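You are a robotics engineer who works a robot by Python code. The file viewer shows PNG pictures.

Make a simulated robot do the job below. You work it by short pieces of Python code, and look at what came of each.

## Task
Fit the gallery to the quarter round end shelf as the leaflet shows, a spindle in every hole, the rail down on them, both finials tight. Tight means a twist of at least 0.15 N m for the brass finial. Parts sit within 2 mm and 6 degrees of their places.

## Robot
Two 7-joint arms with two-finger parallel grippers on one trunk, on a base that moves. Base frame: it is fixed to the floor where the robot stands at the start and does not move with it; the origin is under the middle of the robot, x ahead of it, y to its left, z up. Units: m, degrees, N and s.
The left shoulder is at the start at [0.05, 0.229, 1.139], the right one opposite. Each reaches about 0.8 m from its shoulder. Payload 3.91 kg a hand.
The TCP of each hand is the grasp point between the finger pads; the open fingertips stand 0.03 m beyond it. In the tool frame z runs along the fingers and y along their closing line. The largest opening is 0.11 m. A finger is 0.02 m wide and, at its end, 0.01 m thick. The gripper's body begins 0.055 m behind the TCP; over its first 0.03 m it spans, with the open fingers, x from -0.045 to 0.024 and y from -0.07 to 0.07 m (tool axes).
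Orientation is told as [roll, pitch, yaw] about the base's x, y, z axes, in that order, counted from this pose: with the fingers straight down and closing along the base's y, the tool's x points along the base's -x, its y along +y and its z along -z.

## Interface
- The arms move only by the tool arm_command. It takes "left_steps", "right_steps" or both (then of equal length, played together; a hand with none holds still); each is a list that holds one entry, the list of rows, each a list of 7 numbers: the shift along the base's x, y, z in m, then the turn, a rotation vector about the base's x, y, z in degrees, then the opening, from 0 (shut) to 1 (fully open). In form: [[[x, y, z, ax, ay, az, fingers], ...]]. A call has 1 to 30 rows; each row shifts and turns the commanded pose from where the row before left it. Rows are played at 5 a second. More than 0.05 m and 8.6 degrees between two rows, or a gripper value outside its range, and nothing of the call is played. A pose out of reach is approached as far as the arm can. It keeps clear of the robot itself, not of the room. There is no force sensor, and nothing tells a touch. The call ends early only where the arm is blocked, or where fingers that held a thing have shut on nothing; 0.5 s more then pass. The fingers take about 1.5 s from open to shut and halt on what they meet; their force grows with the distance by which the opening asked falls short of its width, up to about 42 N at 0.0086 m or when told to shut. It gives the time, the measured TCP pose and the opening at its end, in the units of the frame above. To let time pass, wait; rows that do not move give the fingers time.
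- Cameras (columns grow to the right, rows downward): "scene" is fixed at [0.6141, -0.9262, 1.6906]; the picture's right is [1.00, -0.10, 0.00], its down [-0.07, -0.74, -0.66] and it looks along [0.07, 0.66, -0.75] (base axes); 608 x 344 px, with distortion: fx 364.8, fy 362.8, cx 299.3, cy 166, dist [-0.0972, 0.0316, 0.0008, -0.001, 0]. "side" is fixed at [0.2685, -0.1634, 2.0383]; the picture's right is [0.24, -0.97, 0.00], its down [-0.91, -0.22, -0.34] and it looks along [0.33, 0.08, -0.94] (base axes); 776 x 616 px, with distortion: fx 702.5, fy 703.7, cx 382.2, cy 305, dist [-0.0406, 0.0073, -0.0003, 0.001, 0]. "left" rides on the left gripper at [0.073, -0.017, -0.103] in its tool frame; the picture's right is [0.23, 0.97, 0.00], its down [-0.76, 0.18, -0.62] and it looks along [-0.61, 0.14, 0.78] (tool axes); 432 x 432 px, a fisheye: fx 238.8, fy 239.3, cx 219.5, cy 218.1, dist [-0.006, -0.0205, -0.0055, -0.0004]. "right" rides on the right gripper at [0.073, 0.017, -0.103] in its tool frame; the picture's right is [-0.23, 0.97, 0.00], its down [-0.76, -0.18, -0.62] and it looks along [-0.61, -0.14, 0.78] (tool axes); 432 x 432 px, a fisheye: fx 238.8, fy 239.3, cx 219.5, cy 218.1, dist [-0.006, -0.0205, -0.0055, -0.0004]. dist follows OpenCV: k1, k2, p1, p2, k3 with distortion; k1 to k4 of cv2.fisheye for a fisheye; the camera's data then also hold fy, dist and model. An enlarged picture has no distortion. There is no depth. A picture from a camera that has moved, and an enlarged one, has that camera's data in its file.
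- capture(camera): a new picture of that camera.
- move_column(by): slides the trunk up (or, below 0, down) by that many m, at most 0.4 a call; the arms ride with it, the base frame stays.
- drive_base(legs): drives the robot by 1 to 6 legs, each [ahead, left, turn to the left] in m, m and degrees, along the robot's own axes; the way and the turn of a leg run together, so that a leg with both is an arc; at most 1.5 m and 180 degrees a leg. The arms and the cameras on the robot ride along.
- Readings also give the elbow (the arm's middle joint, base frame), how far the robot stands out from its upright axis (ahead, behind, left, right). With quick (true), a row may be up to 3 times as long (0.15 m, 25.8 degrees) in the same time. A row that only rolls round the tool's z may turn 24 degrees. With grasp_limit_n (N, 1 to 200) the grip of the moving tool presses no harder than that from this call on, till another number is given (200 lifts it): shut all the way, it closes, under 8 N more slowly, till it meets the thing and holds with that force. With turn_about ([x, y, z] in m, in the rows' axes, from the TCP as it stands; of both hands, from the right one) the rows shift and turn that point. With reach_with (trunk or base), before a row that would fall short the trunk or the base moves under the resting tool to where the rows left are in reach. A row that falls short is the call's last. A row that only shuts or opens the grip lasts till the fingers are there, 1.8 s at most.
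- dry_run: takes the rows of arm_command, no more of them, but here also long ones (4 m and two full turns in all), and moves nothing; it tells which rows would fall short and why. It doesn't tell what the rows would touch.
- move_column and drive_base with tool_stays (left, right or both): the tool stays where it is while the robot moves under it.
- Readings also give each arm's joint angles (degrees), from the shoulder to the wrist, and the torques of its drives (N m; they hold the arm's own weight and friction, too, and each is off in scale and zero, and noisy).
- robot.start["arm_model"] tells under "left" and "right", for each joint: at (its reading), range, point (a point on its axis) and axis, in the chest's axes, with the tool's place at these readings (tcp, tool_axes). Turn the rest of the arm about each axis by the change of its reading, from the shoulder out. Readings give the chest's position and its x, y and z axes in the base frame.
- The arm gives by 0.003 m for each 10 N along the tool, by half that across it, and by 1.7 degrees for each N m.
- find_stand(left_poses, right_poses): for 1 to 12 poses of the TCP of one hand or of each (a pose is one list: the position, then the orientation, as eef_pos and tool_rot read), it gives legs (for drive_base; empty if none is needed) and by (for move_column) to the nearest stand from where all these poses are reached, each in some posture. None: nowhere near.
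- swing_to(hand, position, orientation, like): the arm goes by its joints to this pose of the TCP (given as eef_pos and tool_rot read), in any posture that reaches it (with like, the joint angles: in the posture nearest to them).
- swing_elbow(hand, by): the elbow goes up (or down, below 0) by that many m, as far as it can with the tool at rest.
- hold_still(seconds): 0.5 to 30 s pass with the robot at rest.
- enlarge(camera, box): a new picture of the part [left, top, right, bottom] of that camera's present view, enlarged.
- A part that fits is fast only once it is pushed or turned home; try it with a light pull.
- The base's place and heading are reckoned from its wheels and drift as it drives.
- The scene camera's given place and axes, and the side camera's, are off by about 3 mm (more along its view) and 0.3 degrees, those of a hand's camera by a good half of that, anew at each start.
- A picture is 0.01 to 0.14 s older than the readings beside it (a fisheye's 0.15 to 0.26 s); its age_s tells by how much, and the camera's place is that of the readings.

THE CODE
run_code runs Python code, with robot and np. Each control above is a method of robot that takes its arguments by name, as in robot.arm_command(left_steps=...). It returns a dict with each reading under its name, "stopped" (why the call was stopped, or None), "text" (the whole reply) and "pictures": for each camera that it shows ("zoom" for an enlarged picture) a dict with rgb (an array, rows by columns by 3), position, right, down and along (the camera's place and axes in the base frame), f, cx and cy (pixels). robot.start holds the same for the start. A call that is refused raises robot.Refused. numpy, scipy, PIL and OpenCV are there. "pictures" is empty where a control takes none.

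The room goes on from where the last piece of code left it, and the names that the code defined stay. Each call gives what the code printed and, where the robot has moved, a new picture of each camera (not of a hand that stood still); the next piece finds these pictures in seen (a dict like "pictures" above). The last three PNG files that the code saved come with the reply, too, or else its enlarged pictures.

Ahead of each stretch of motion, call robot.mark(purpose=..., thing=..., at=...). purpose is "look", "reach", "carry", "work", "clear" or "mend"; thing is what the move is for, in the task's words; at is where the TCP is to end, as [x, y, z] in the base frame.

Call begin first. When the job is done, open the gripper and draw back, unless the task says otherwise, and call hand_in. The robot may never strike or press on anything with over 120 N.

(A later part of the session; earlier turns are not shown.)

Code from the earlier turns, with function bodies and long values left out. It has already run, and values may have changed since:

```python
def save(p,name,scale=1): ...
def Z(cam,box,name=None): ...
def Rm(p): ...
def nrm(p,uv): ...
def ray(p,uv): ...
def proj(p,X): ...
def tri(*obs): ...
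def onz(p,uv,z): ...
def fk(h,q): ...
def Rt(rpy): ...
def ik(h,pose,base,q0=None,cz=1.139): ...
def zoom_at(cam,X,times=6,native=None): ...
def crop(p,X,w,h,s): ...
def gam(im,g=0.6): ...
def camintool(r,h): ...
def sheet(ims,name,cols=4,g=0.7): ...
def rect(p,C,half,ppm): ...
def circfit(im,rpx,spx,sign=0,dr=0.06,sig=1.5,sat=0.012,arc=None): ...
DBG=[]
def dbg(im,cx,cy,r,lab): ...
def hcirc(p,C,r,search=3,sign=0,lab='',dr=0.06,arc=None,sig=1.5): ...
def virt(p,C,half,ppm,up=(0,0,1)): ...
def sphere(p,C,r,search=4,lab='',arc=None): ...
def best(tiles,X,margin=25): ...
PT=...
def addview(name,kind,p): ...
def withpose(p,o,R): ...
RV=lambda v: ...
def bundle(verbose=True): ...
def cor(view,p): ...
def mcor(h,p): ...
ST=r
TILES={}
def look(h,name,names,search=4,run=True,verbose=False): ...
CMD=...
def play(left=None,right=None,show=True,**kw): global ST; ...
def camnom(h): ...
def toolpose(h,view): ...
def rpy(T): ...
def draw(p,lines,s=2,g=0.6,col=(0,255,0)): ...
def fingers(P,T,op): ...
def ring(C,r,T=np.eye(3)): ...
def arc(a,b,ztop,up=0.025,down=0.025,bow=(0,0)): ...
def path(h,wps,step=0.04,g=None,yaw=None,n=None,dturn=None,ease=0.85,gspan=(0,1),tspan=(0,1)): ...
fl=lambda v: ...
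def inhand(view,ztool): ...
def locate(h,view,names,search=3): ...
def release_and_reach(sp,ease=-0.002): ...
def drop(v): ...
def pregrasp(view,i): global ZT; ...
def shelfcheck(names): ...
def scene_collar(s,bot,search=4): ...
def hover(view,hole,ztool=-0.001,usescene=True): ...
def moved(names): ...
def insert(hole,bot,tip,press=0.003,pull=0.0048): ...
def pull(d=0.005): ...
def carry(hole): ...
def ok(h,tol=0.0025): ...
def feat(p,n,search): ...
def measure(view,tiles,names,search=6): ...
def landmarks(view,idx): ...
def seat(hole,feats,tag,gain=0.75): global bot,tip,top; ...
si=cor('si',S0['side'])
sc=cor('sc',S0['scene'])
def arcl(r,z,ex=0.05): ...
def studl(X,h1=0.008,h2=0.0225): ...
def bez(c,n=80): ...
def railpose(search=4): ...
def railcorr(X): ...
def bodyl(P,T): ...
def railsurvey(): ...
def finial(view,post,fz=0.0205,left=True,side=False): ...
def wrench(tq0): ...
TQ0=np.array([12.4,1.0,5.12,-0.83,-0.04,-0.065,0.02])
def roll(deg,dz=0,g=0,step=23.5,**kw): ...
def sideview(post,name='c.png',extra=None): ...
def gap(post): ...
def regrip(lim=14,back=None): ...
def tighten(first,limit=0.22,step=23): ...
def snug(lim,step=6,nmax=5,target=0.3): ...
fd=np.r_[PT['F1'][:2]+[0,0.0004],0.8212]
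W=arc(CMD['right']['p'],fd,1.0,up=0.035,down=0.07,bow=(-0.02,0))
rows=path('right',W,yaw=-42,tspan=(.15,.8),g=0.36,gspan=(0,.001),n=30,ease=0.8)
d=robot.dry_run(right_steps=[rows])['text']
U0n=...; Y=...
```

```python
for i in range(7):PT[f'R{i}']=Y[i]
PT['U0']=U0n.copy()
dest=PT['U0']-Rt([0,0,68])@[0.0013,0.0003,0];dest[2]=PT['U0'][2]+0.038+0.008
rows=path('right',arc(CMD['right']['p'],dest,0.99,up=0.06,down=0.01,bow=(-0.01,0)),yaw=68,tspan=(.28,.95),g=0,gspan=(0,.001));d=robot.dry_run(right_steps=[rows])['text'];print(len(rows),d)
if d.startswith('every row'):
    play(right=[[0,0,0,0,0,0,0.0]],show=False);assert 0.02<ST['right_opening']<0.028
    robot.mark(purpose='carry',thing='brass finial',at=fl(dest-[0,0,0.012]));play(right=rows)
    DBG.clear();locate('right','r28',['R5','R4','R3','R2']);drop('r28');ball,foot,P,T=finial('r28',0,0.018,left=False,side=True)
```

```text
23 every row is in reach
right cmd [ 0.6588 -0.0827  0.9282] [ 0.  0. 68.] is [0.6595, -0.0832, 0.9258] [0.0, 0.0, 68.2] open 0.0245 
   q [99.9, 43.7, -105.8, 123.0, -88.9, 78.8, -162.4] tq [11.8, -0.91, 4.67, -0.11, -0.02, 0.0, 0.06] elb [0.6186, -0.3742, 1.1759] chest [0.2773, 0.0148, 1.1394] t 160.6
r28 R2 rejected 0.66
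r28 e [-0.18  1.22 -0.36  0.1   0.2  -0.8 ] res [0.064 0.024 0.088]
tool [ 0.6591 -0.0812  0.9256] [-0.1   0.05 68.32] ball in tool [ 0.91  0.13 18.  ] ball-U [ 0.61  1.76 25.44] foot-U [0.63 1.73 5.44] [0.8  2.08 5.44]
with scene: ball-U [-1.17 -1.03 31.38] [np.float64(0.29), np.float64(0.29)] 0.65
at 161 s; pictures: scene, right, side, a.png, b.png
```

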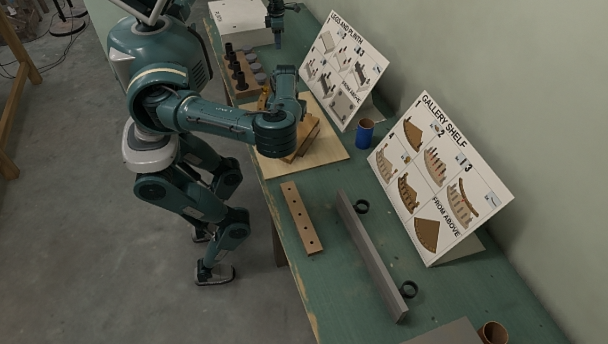

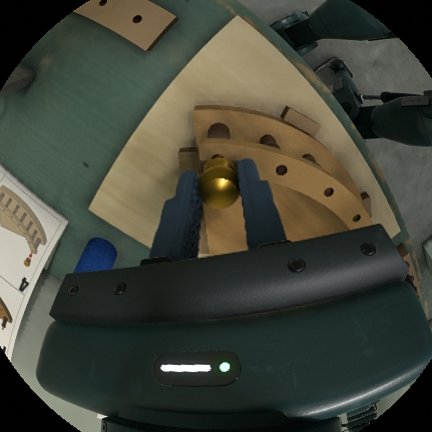

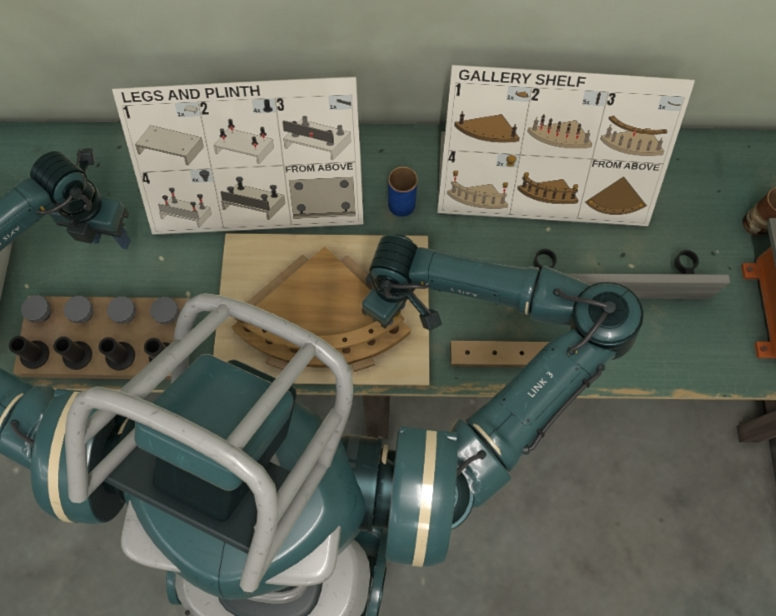

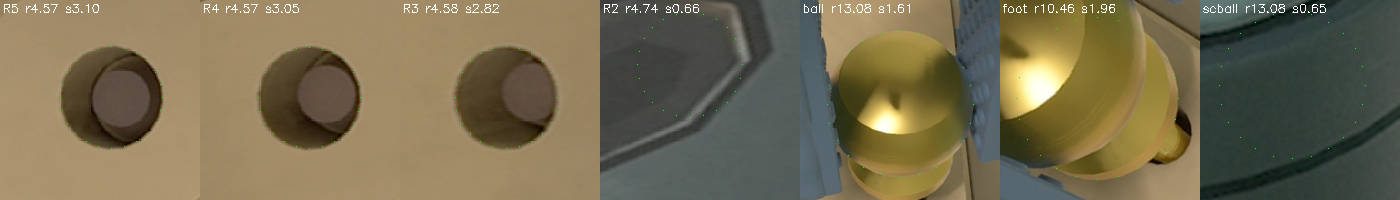

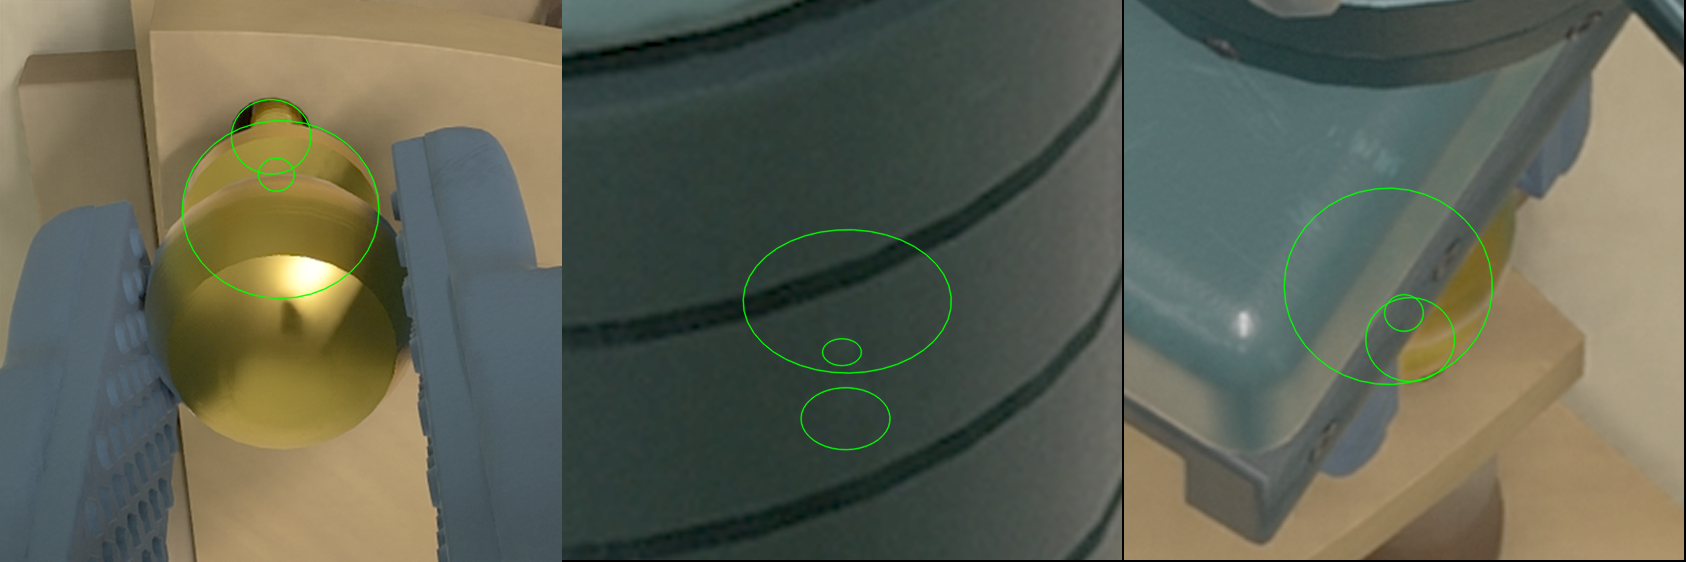

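```python
TQ0=np.array([11.8,-0.5,4.67,-0.11,-0.02,0.0,0.02])
robot.mark(purpose='work',thing='brass finial',at=fl(CMD['right']['p']+[-0.0006,-0.0016,-0.011]))
play(right=[[-0.0006,-0.0016,-0.001,0,0,0,0]]+[[0,0,-d/1000,0,0,0,0] for d in(2,2.5,2.5,2.5,1.5,1)]);print('force',wrench(TQ0))
DBG.clear();locate('right','r29',['R5','R4','R3']);drop('r29');ball,foot,P,T=finial('r29',0,0.0174,left=False,side=True)
```

```text
right cmd [ 0.6582 -0.0843  0.9152] [ 0.  0. 68.] is [0.6575, -0.0839, 0.9164] [-0.1, 0.1, 68.1] open 0.0245 
   q [98.7, 44.0, -106.6, 123.2, -90.6, 77.9, -162.2] tq [9.32, -0.56, 3.67, -0.29, -0.07, -0.27, 0.0] elb [0.6196, -0.3747, 1.1677] chest [0.2771, 0.0148, 1.1395] t 162.1
force [ 0.3  1.3 -5.7]
r29 R3 rejected 1.41
r29 e [ 0.18  0.15 -0.11  0.02  0.02 -0.43] res [0.064 0.064]
tool [ 0.6583 -0.0834  0.915 ] [-0.16  0.07 68.21] ball in tool [ 1.32  0.16 17.4 ] ball-U [-0.39 -0.84 15.39] foot-U [-0.35 -0.88 -4.61] [-0.19 -0.36 -4.61]
with scene: ball-U [-2.53 -4.08 22.25] [np.float64(0.27), np.float64(0.27)] 0.59
at 162 s; pictures: scene, right, side, a.png, b.png
```

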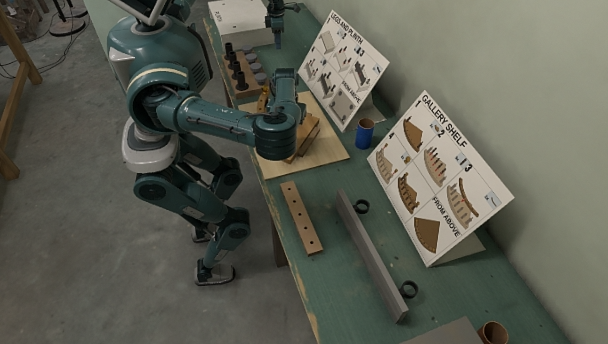

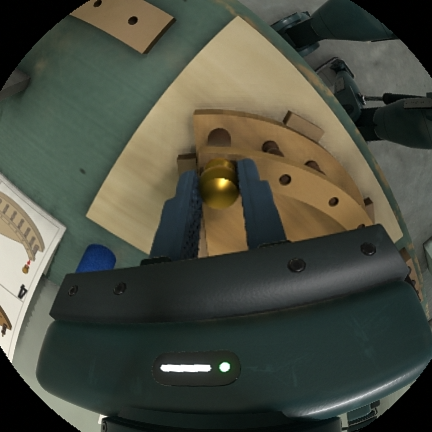

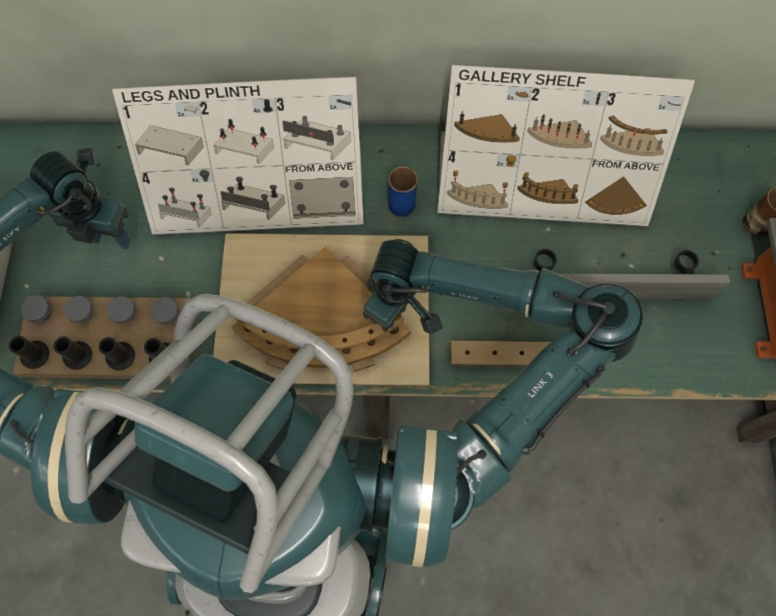

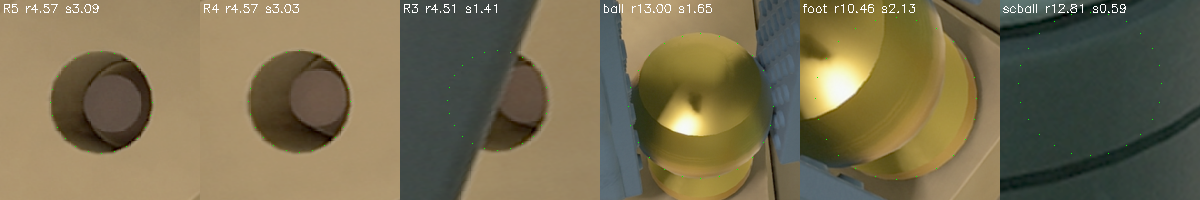

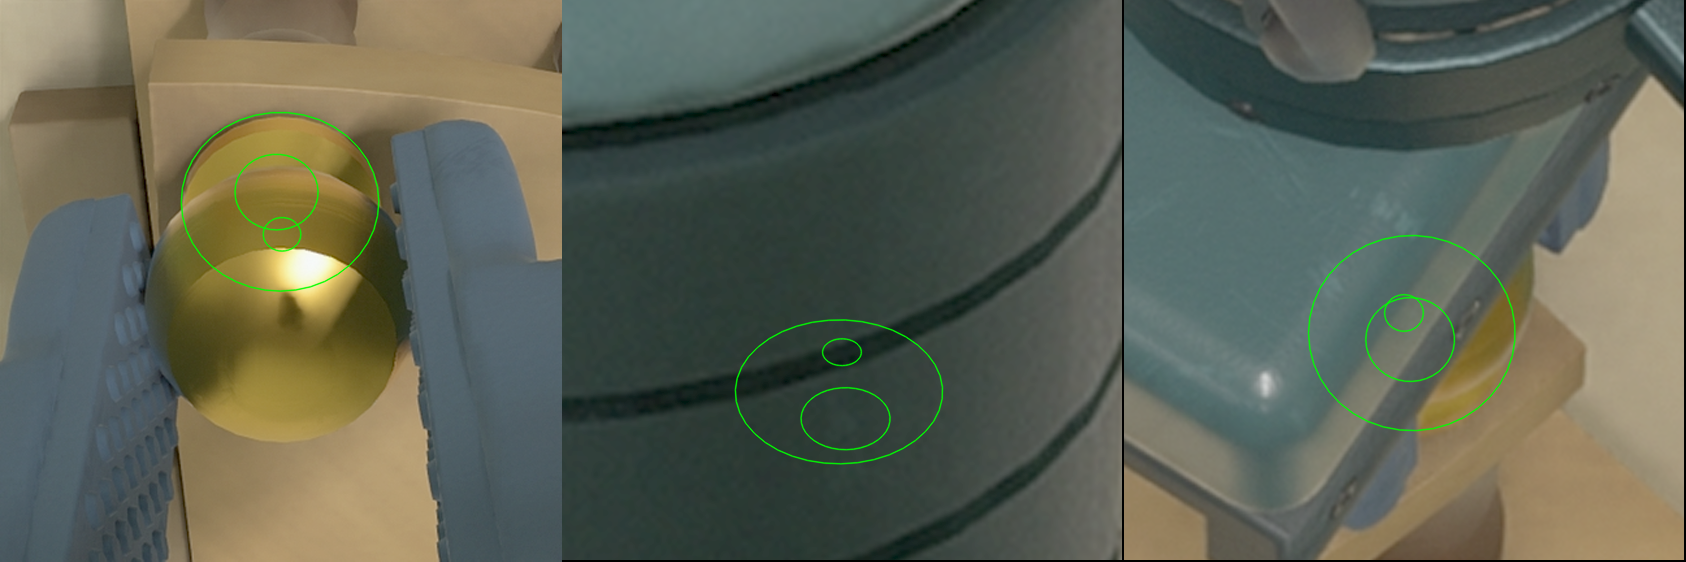

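```python
def gap0(guess):
    DBG.clear();locate('right','g',['R5','R4']);drop('g');nc=cor('g',TILES['g']['native']);U=PT['U0'];zr=PT['P0'][2]+0.012;c=np.r_[U[:2],zr+guess/1000]
    t=cor('g',zoom_at('right',c,6,nc));d=nc['position']-c;a=np.degrees(np.arctan2(-d[0],-d[1]));X,r,q=hcirc(t,c,10.45,0.6,0,'foot',dr=.001,arc=(a-55,a+55))
    e=d[:2]/np.linalg.norm(d[:2]);off=(X-c)[:2]@e;sheet(DBG,'a.png',8,1)
    return dict(gap=round(guess-off*1000*d[2]/np.linalg.norm(d[:2]),2),toolz=round(toolpose('right','g')[0][2],4),q=round(q,2))
print(gap0(4.2))
n=14;play(right=[[0.0001/n,0.0003/n,-0.0009/n,0,0,-326/n,0]]*n);print('force',wrench(TQ0),gap0(3.3));sideview(0);
```

```text
g e [ 0.18  0.15 -0.11  0.02  0.02 -0.43] res [0.064 0.064]
{'gap': np.float64(3.63), 'toolz': np.float64(0.915), 'q': np.float64(2.16)}
right cmd [ 0.6583 -0.084   0.9143] [  0.   0. 102.] is [0.6572, -0.0838, 0.9149] [-0.1, 0.2, 102.1] open 0.0245 
   q [97.8, 44.2, -105.2, 123.2, -90.7, 79.0, 163.8] tq [8.35, -2.36, 3.06, -0.64, -0.13, -0.68, 0.02] elb [0.6169, -0.3755, 1.1652] chest [0.2778, 0.0147, 1.1363] t 165.4
g R5 rejected 0.34
g R4 rejected 0.74
Traceback (most recent call last):
  File "code62", line 8, in <module>
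    n=14;play(right=[[0.0001/n,0.0003/n,-0.0009/n,0,0,-326/n,0]]*n);print('force',wrench(TQ0),gap0(3.3));sideview(0);
                                                                                              ~~~~^^^^^
  File "code62", line 3, in gap0
    DBG.clear();locate('right','g',['R5','R4']);drop('g');nc=cor('g',TILES['g']['native']);U=PT['U0'];zr=PT['P0'][2]+0.012;c=np.r_[U[:2],zr+guess/1000]
                ~~~~~~^^^^^^^^^^^^^^^^^^^^^^^^^
  File "code24", line 13, in locate
    s=least_squares(f,np.zeros(6),loss='soft_l1',f_scale=3);V['oc']=o0+s.x[:3]/1000;V['Rc']=R0_@RV(s.x[3:]/1000)
  File "code24", line 12, in f
    return np.r_[np.concatenate([np.cross(PT[k[1]]-o,R@OBS[k])*1000/0.08 for k in ks]),e/[.6,.6,.6,1,1,1]]
                 ~~~~~~~~~~~~~~^^^^^^^^^^^^^^^^^^^^^^^^^^^^^^^^^^^^^^^^^^^^^^^^^^^^^^^
ValueError: need at least one array to concatenate
at 165 s; pictures: scene, right, side, a.png
```

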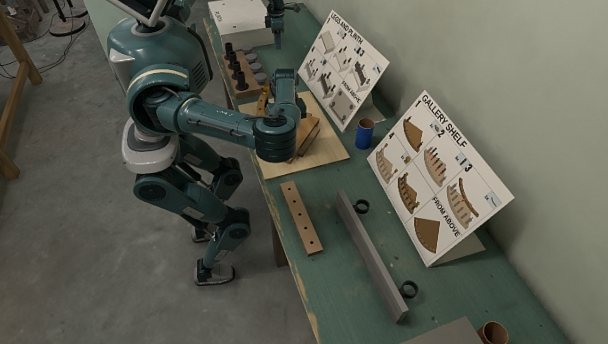

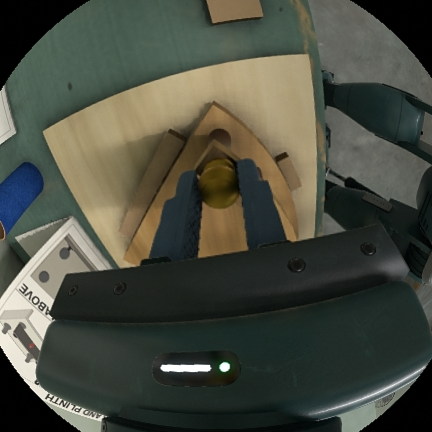

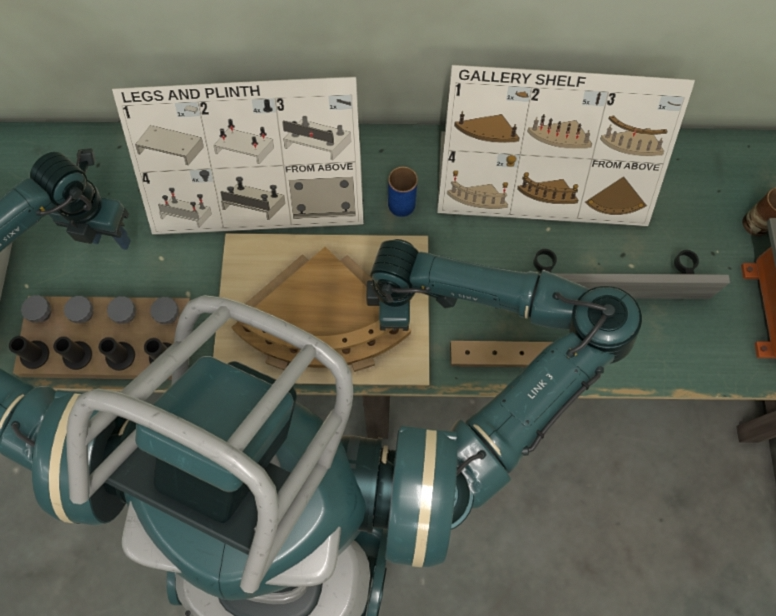

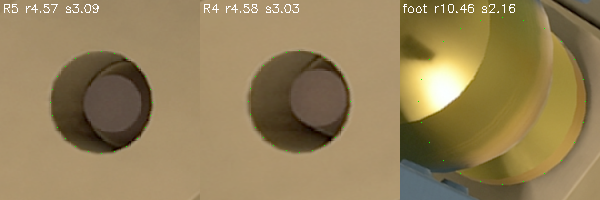

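```python
print('force',wrench(TQ0))
regrip(32,326);print('force',wrench(TQ0),gap0(3.2));print(ST['right_eef_pos'],ST['chest position']);sideview(0);
```

```text
force [ 0.8  3.2 -9.6]
regrip 0.0249 j7 -162.5 tq7 -0.01
g e [-0.14  1.68 -0.3  -0.11  0.06 -0.35] res [0.12  0.096]
force [ 0.1 -0.1 -0.2] {'gap': np.float64(2.77), 'toolz': np.float64(0.9103), 'q': np.float64(2.19)}
[0.6582, -0.0844, 0.9113] [0.2788, 0.014, 1.1389]
at 170 s; pictures: scene, right, side, a.png, c.png
```

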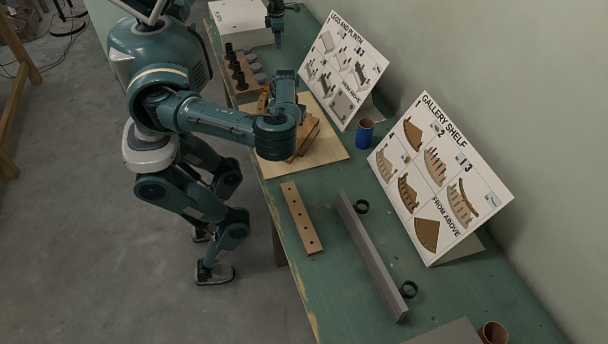

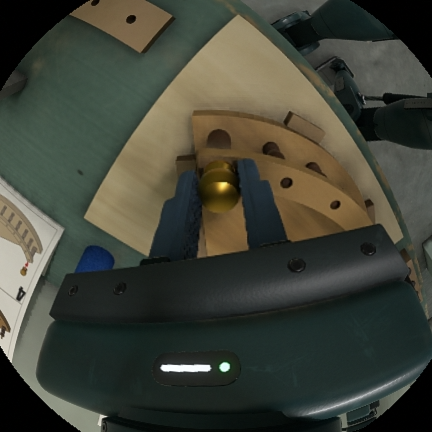

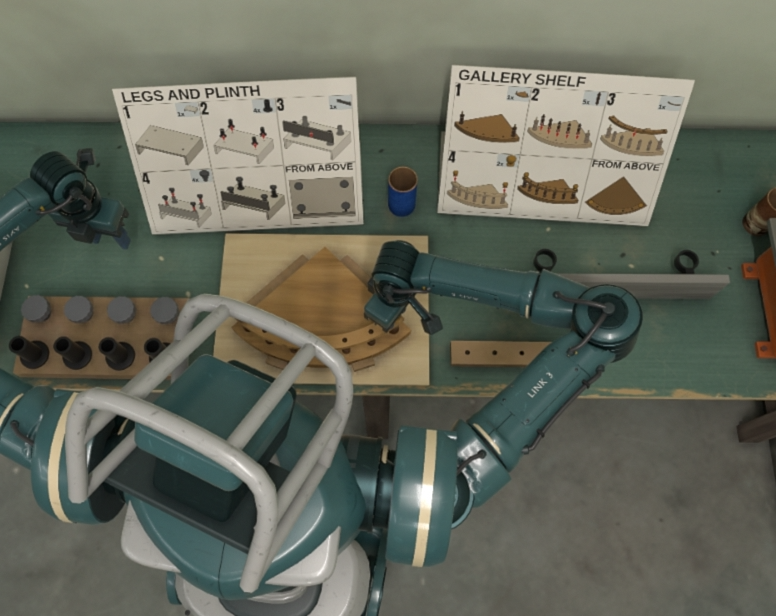

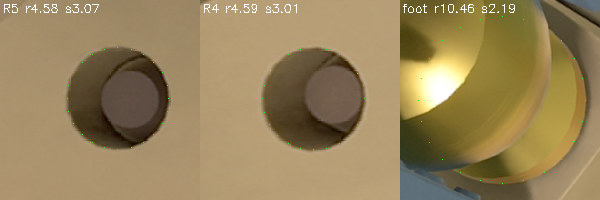

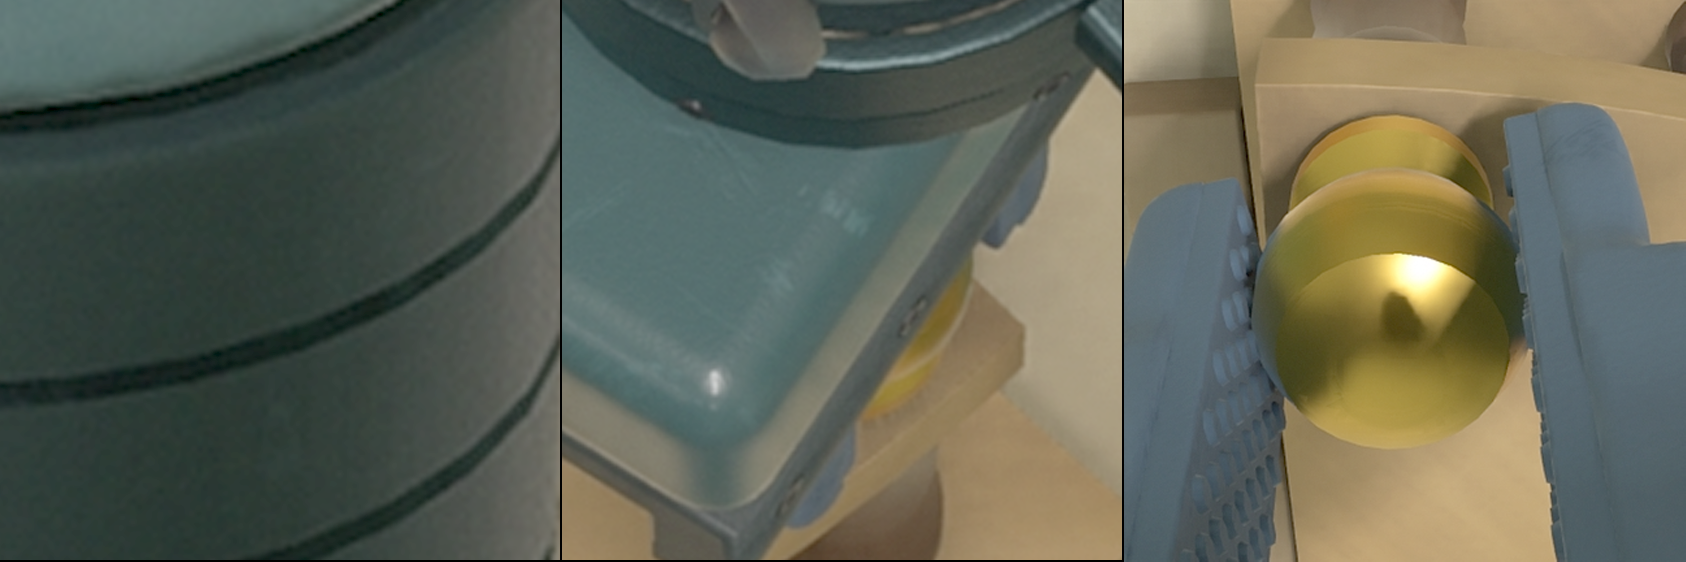

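```python
def regrip(lim,back=326,dz=0.0005):
    play(right=[[0,0,0,0,0,0,0.31]],show=False);roll(back,dz,0.31,show=False);play(right=[[0,0,0,0,0,0,0.0]],grasp_limit_n=lim,show=False)
    print('regrip',ST['right_opening'],'j7',ST['right_joint angles'][6],'tq7',ST['right_joint torques'][6],ST['right_eef_pos'])
for k in range(3):
    roll(-326,-0.0005);print('force',wrench(TQ0))
    if ST['stopped'] or ST['right_joint torques'][6]>0.12:break
    regrip(32);print(gap0(1.9-0.9*k))
sideview(0);
```

```text
right cmd [ 0.6583 -0.084   0.9138] [  0.   0. 102.] is [0.6583, -0.0832, 0.9107] [0.2, 0.0, 102.1] open 0.0248 
   q [96.1, 44.4, -104.9, 123.0, -92.1, 78.7, 163.9] tq [13.94, -0.1, 5.87, -0.05, 0.03, 0.31, -0.01] elb [0.6175, -0.3737, 1.1619] chest [0.2797, 0.0137, 1.1387] t 173.8
force [-0.3 -1.4  6.1]
regrip 0.0247 j7 -162.5 tq7 -0.04 [0.6571, -0.0848, 0.9106]
g e [ 0.1   2.06 -0.32 -0.23 -0.12 -0.11] res [0.104 0.088]
{'gap': np.float64(1.95), 'toolz': np.float64(0.9105), 'q': np.float64(2.1)}
right cmd [ 0.6583 -0.084   0.9138] [  0.   0. 102.] is [0.6593, -0.0826, 0.9112] [0.1, 0.0, 102.4] open 0.0247 
   q [96.1, 44.4, -104.7, 123.0, -91.9, 79.0, 163.5] tq [14.1, -0.43, 5.94, -0.03, 0.03, 0.32, -0.01] elb [0.6165, -0.376, 1.1575] chest [0.2779, 0.0143, 1.1394] t 183.0
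force [-0.3 -1.4  6.4]
regrip 0.0246 j7 -162.5 tq7 -0.02 [0.6584, -0.0845, 0.9108]
g e [ 0.26  1.89 -0.15 -0.3  -0.12 -0.1 ] res [0.096 0.08 ]
{'gap': np.float64(0.44), 'toolz': np.float64(0.9104), 'q': np.float64(1.99)}
right cmd [ 0.6583 -0.084   0.9138] [  0.   0. 102.] is [0.6583, -0.0829, 0.9101] [0.2, -0.2, 102.2] open 0.0246 
   q [95.8, 44.3, -105.2, 122.9, -92.4, 78.3, 163.7] tq [13.88, 0.13, 6.09, 0.21, 0.03, 0.3, -0.03] elb [0.6187, -0.3763, 1.1621] chest [0.279, 0.0139, 1.1436] t 192.5
force [-0.4 -1.4  6.6]
regrip 0.0247 j7 -162.3 tq7 0.0 [0.6574, -0.0842, 0.9113]
g e [-0.75  0.91 -1.65  0.43 -0.04 -0.58] res [0.152 0.152]
{'gap': np.float64(-0.35), 'toolz': np.float64(0.9107), 'q': np.float64(1.82)}
at 198 s; pictures: scene, side, a.png, c.png
```

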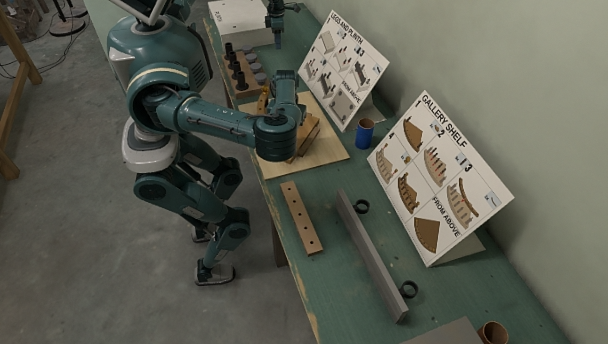

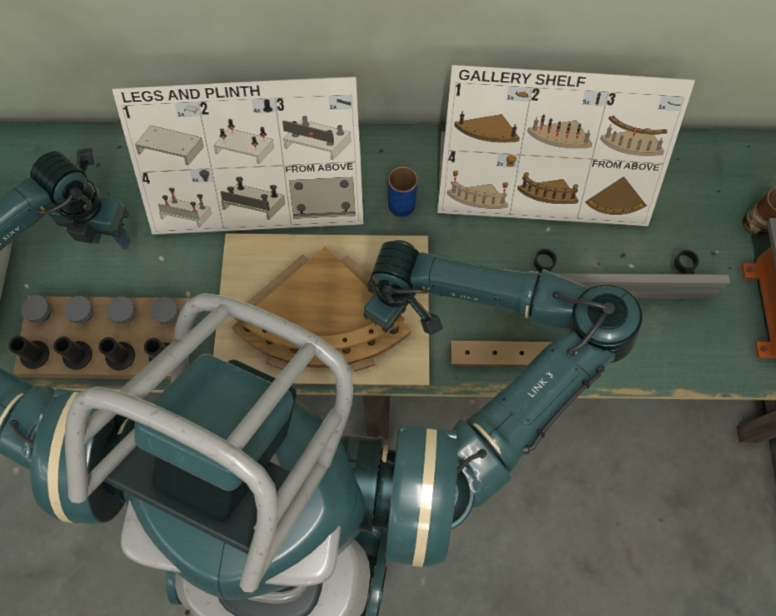

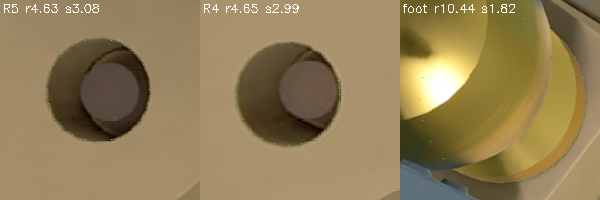

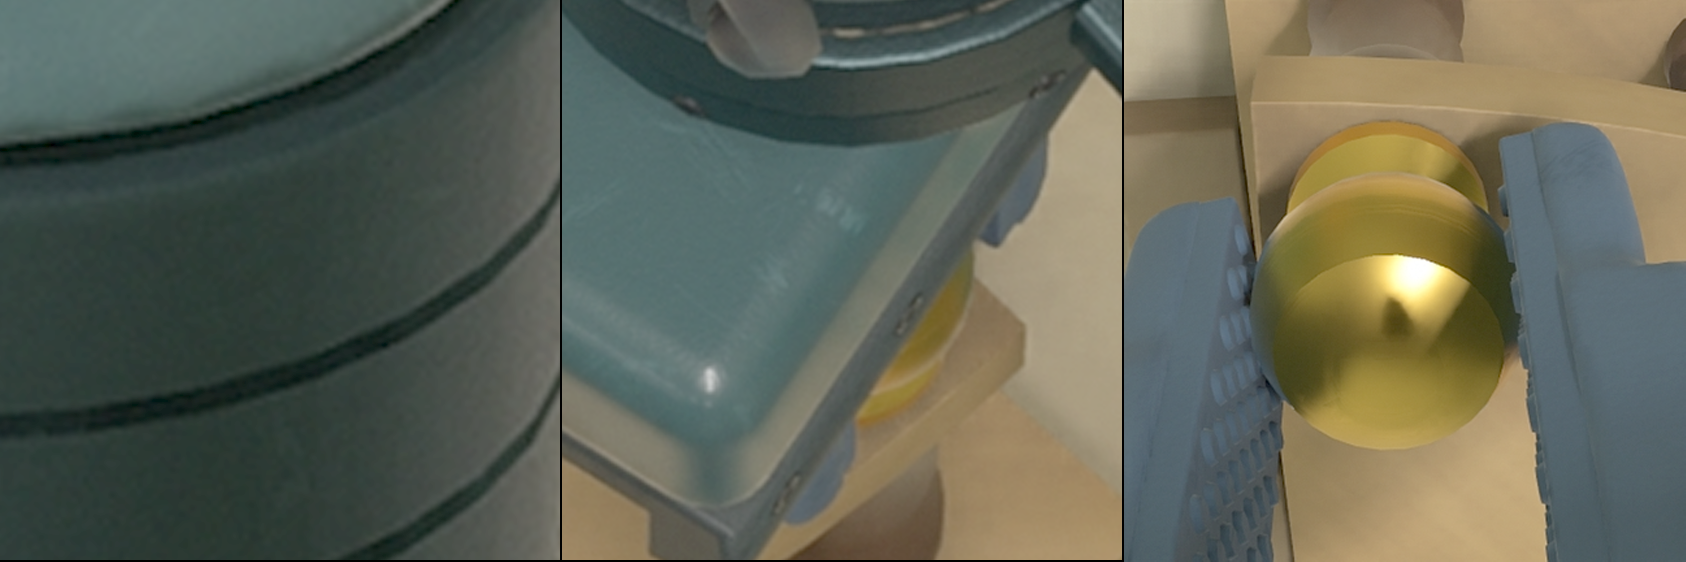

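```python
roll(-138,-0.001);print('force',wrench(TQ0))
def snug2(step,nmax,target=0.3):
    for k in range(nmax):
        play(right=[[0,0,0,0,0,-step,0]],show=False);t7=ST['right_joint torques'][6]
        print(k,'tq7',t7,'yaw',ST['right_tool_rot'][2],'cmd',CMD['right']['R'].as_euler('xyz',degrees=True)[2].round(1),'j7',ST['right_joint angles'][6],'open',ST['right_opening'],'force',wrench(TQ0),ST['clock'])
        if ST['stopped'] or t7>=target:break
if ST['right_joint torques'][6]<0.3: snug2(12,5)
sideview(0);
```

```text
right cmd [ 0.6583 -0.084   0.9133] [  0.   0. -70.] is [0.6573, -0.0839, 0.9109] [0.1, -0.1, -70.0] open 0.0247 
   q [97.6, 44.1, -106.1, 123.1, -91.5, 78.1, -24.1] tq [10.3, 0.08, 4.4, -0.38, 0.05, -0.03, 0.09] elb [0.6169, -0.3746, 1.1647] chest [0.2773, 0.0148, 1.1379] t 199.6
force [-0.2  0.2 -1.9]
0 tq7 0.11 yaw -81.4 cmd -82.0 j7 -12.5 open 0.0246 force [-0.5 -0.  -2.3] 200.1
1 tq7 0.26 yaw -93.3 cmd -94.0 j7 -0.7 open 0.0244 force [-0.   0.1 -2.9] 200.8
2 tq7 0.31 yaw -104.8 cmd -106.0 j7 11.1 open 0.0244 force [-0.4 -0.1 -3.1] 201.3
at 201 s; pictures: scene, right, side, c.png
```

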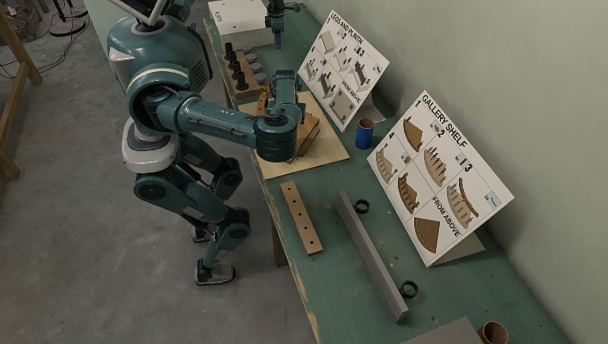

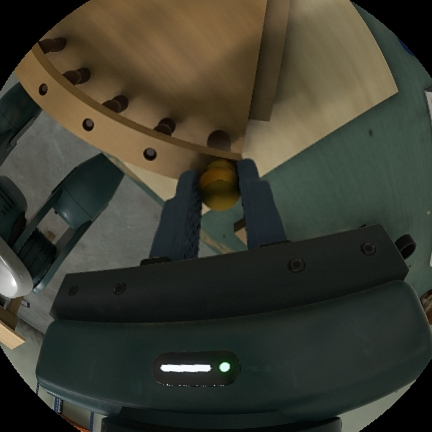

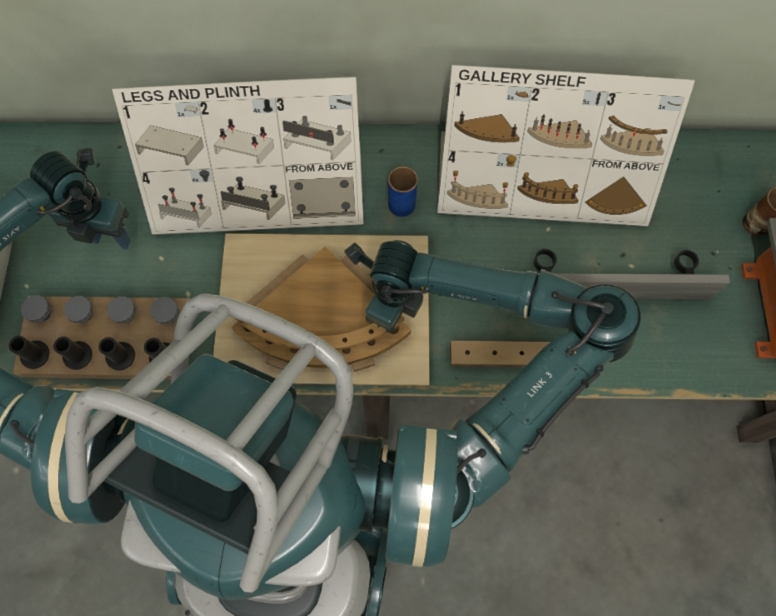

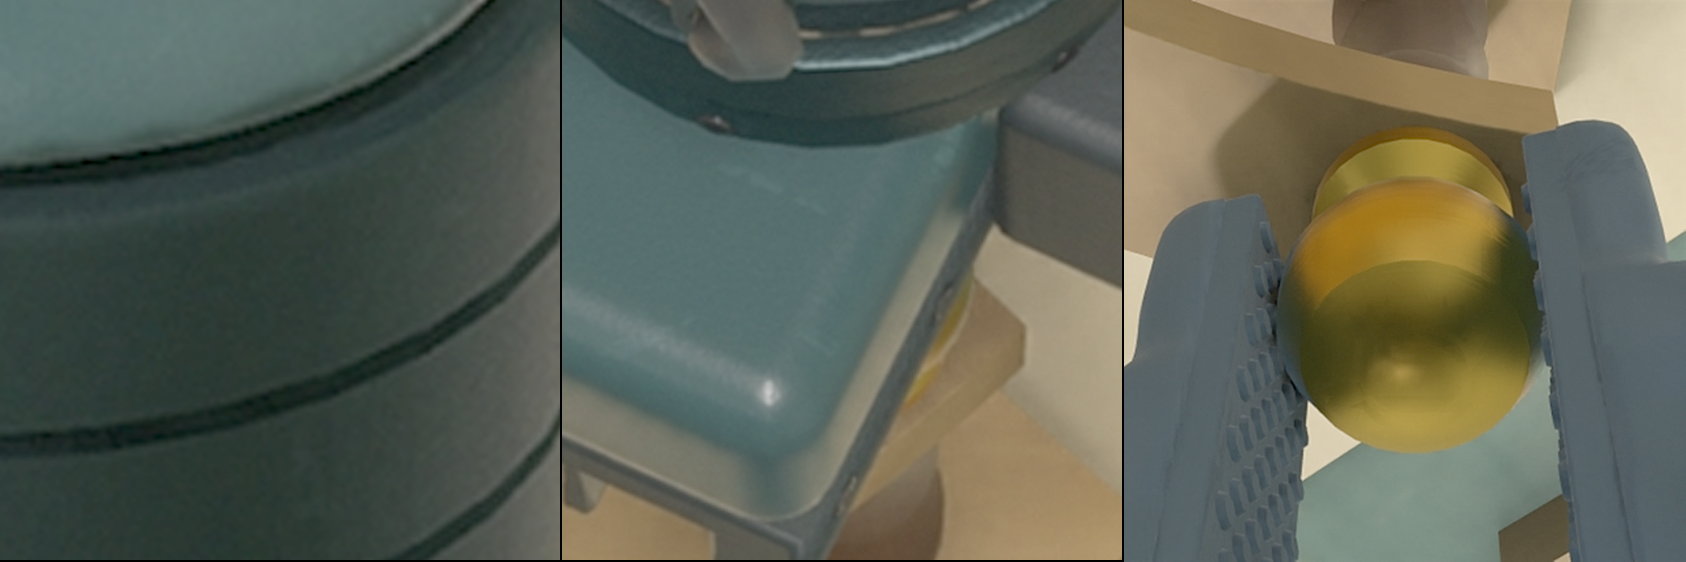

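```python
a=CMD['right']['p'];end=np.array([0.50,-0.40,1.04])
W=bez([a+[0,0,.04],a+[0,0,.12],[0.62,-0.25,1.04],end])
rows=path('right',W,g=1.0,gspan=(0,1));n=len(rows)
for k,w in enumerate(rows):w[6]=float(np.clip(0.36+0.64*(k-3)/(n-6),0.36,1))
d=robot.dry_run(right_steps=[rows])['text'];print(n,d)
if d.startswith('every row'):
    robot.mark(purpose='clear',thing='brass finial',at=fl(end))
    play(right=[[0,0,0,0,0,0,0.36]]+rows,grasp_limit_n=200)
    Y=railsurvey()
    for i in range(2):
        c=np.r_[PT[f'P{i}'][:2],PT['P0'][2]+0.032];s=cor('sc',zoom_at('scene',c,6,sc));B,r,q=sphere(s,c,12.9,3,'ball');print('finial',i,'ball off its place (scene)',((B-c)*1000).round(2),round(q,1))
        if i==0:
            s2=cor('si',zoom_at('side',c,6,si));B2,r,q=sphere(s2,c,12.9,3,'ball');X3,e=tri((s,proj(s,B)),(s2,proj(s2,B2)));print('  3d',((X3-c)*1000).round(2),e)
    save({'rgb':gam(zoom_at('scene',PT['H2']+[0.03,0,0.045],4.2,sc)['rgb'],.7)},'a.png',2)
    save({'rgb':gam(zoom_at('side',PT['H2']+[0.03,0,0.03],3.2,si)['rgb'],.7)},'b.png',1.3)
    save({'rgb':gam(Z('left',[335,195,431,291])['rgb'],.6)},'c.png',2)
```

```text
16 every row is in reach
right cmd [ 0.5  -0.4   1.04] [   0.    0. -106.] is [0.5001, -0.4001, 1.037] [0.1, 0.0, -105.6] open 0.11 
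   q [100.4, 124.6, -73.6, 138.0, -74.9, 110.8, -51.6] tq [-1.7, -2.6, 3.27, -2.28, -0.03, -0.05, 0.03] elb [0.2367, -0.4876, 1.1127] chest [0.2777, 0.0138, 1.1376] t 206.0
res [0.7 0.8 0.2 0.6 1.2 0.5 0.2]
[[-0.96 -0.89 -0.78 -0.71 -0.66 -0.61 -0.65]
 [-0.92 -0.9  -0.94 -0.93 -0.92 -0.85 -0.94]] [-0.03  0.    0.05  0.09  0.13  0.18  0.21]
finial 0 ball off its place (scene) [-1.24 -0.43 -0.53] 1.8
  3d [-0.94 -0.45 -0.31] [np.float64(0.35), np.float64(0.35)]
finial 1 ball off its place (scene) [-0.36 -0.57 -0.78] 1.3
at 206 s; pictures: scene, right, side, a.png, b.png, c.png
```

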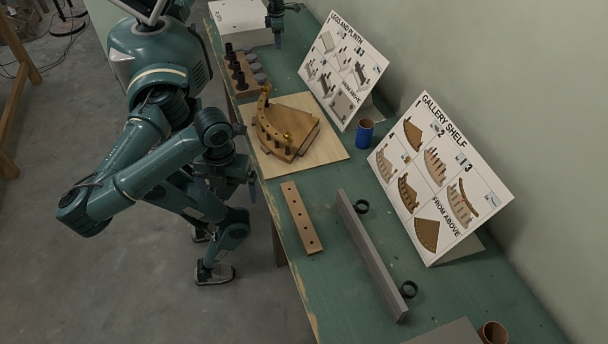

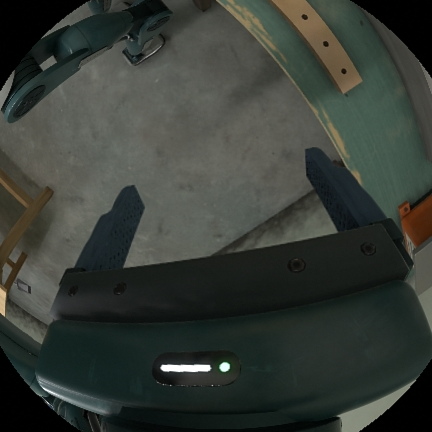

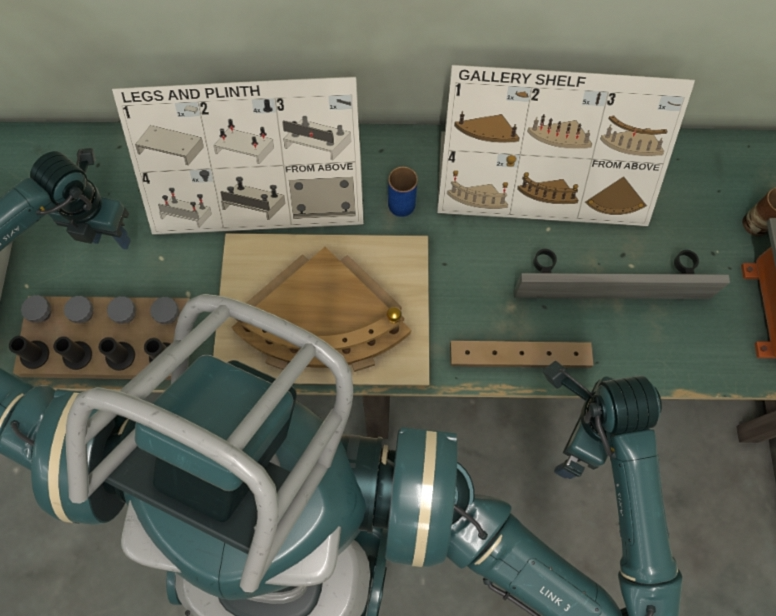

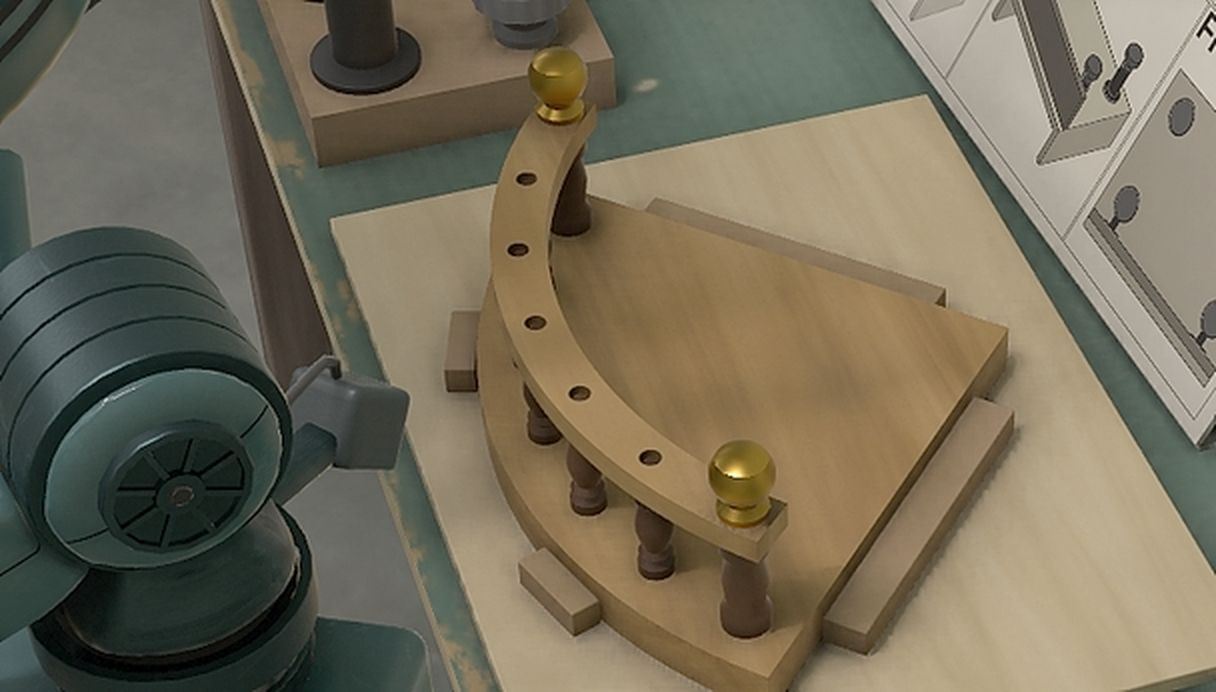

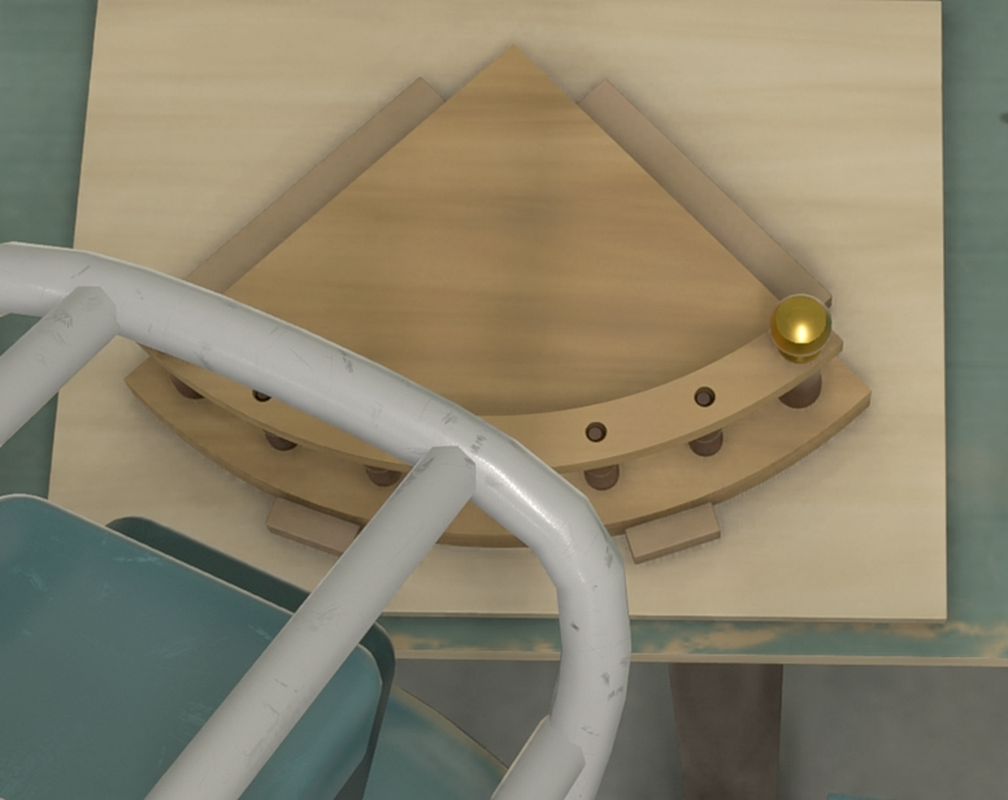

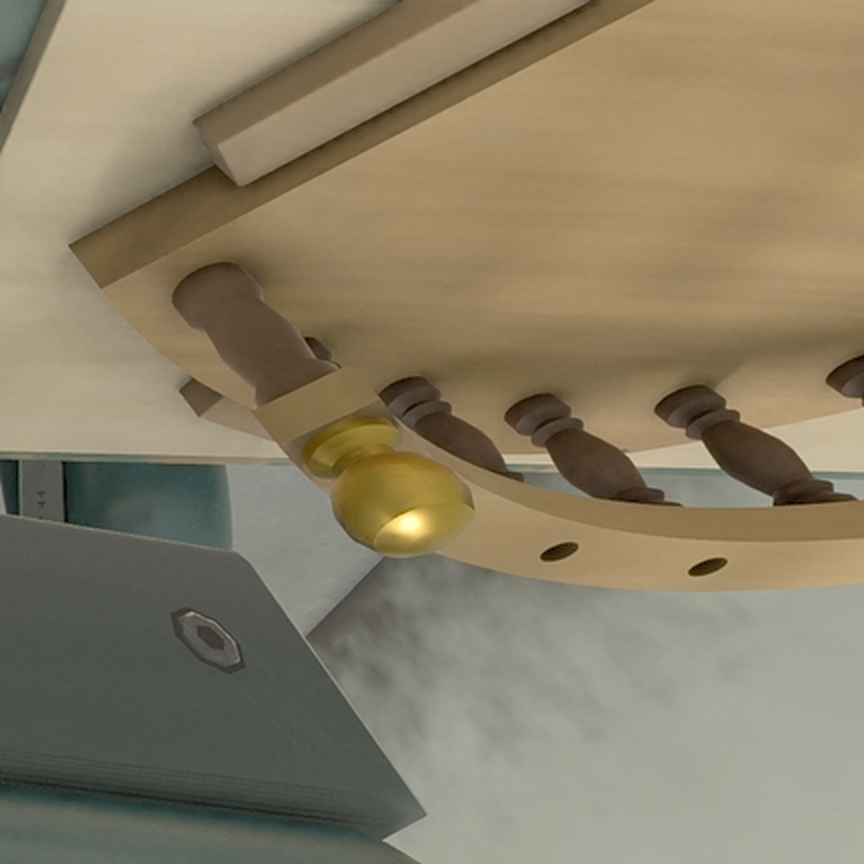

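Request:
hand_in()

```text
Handed in.
```

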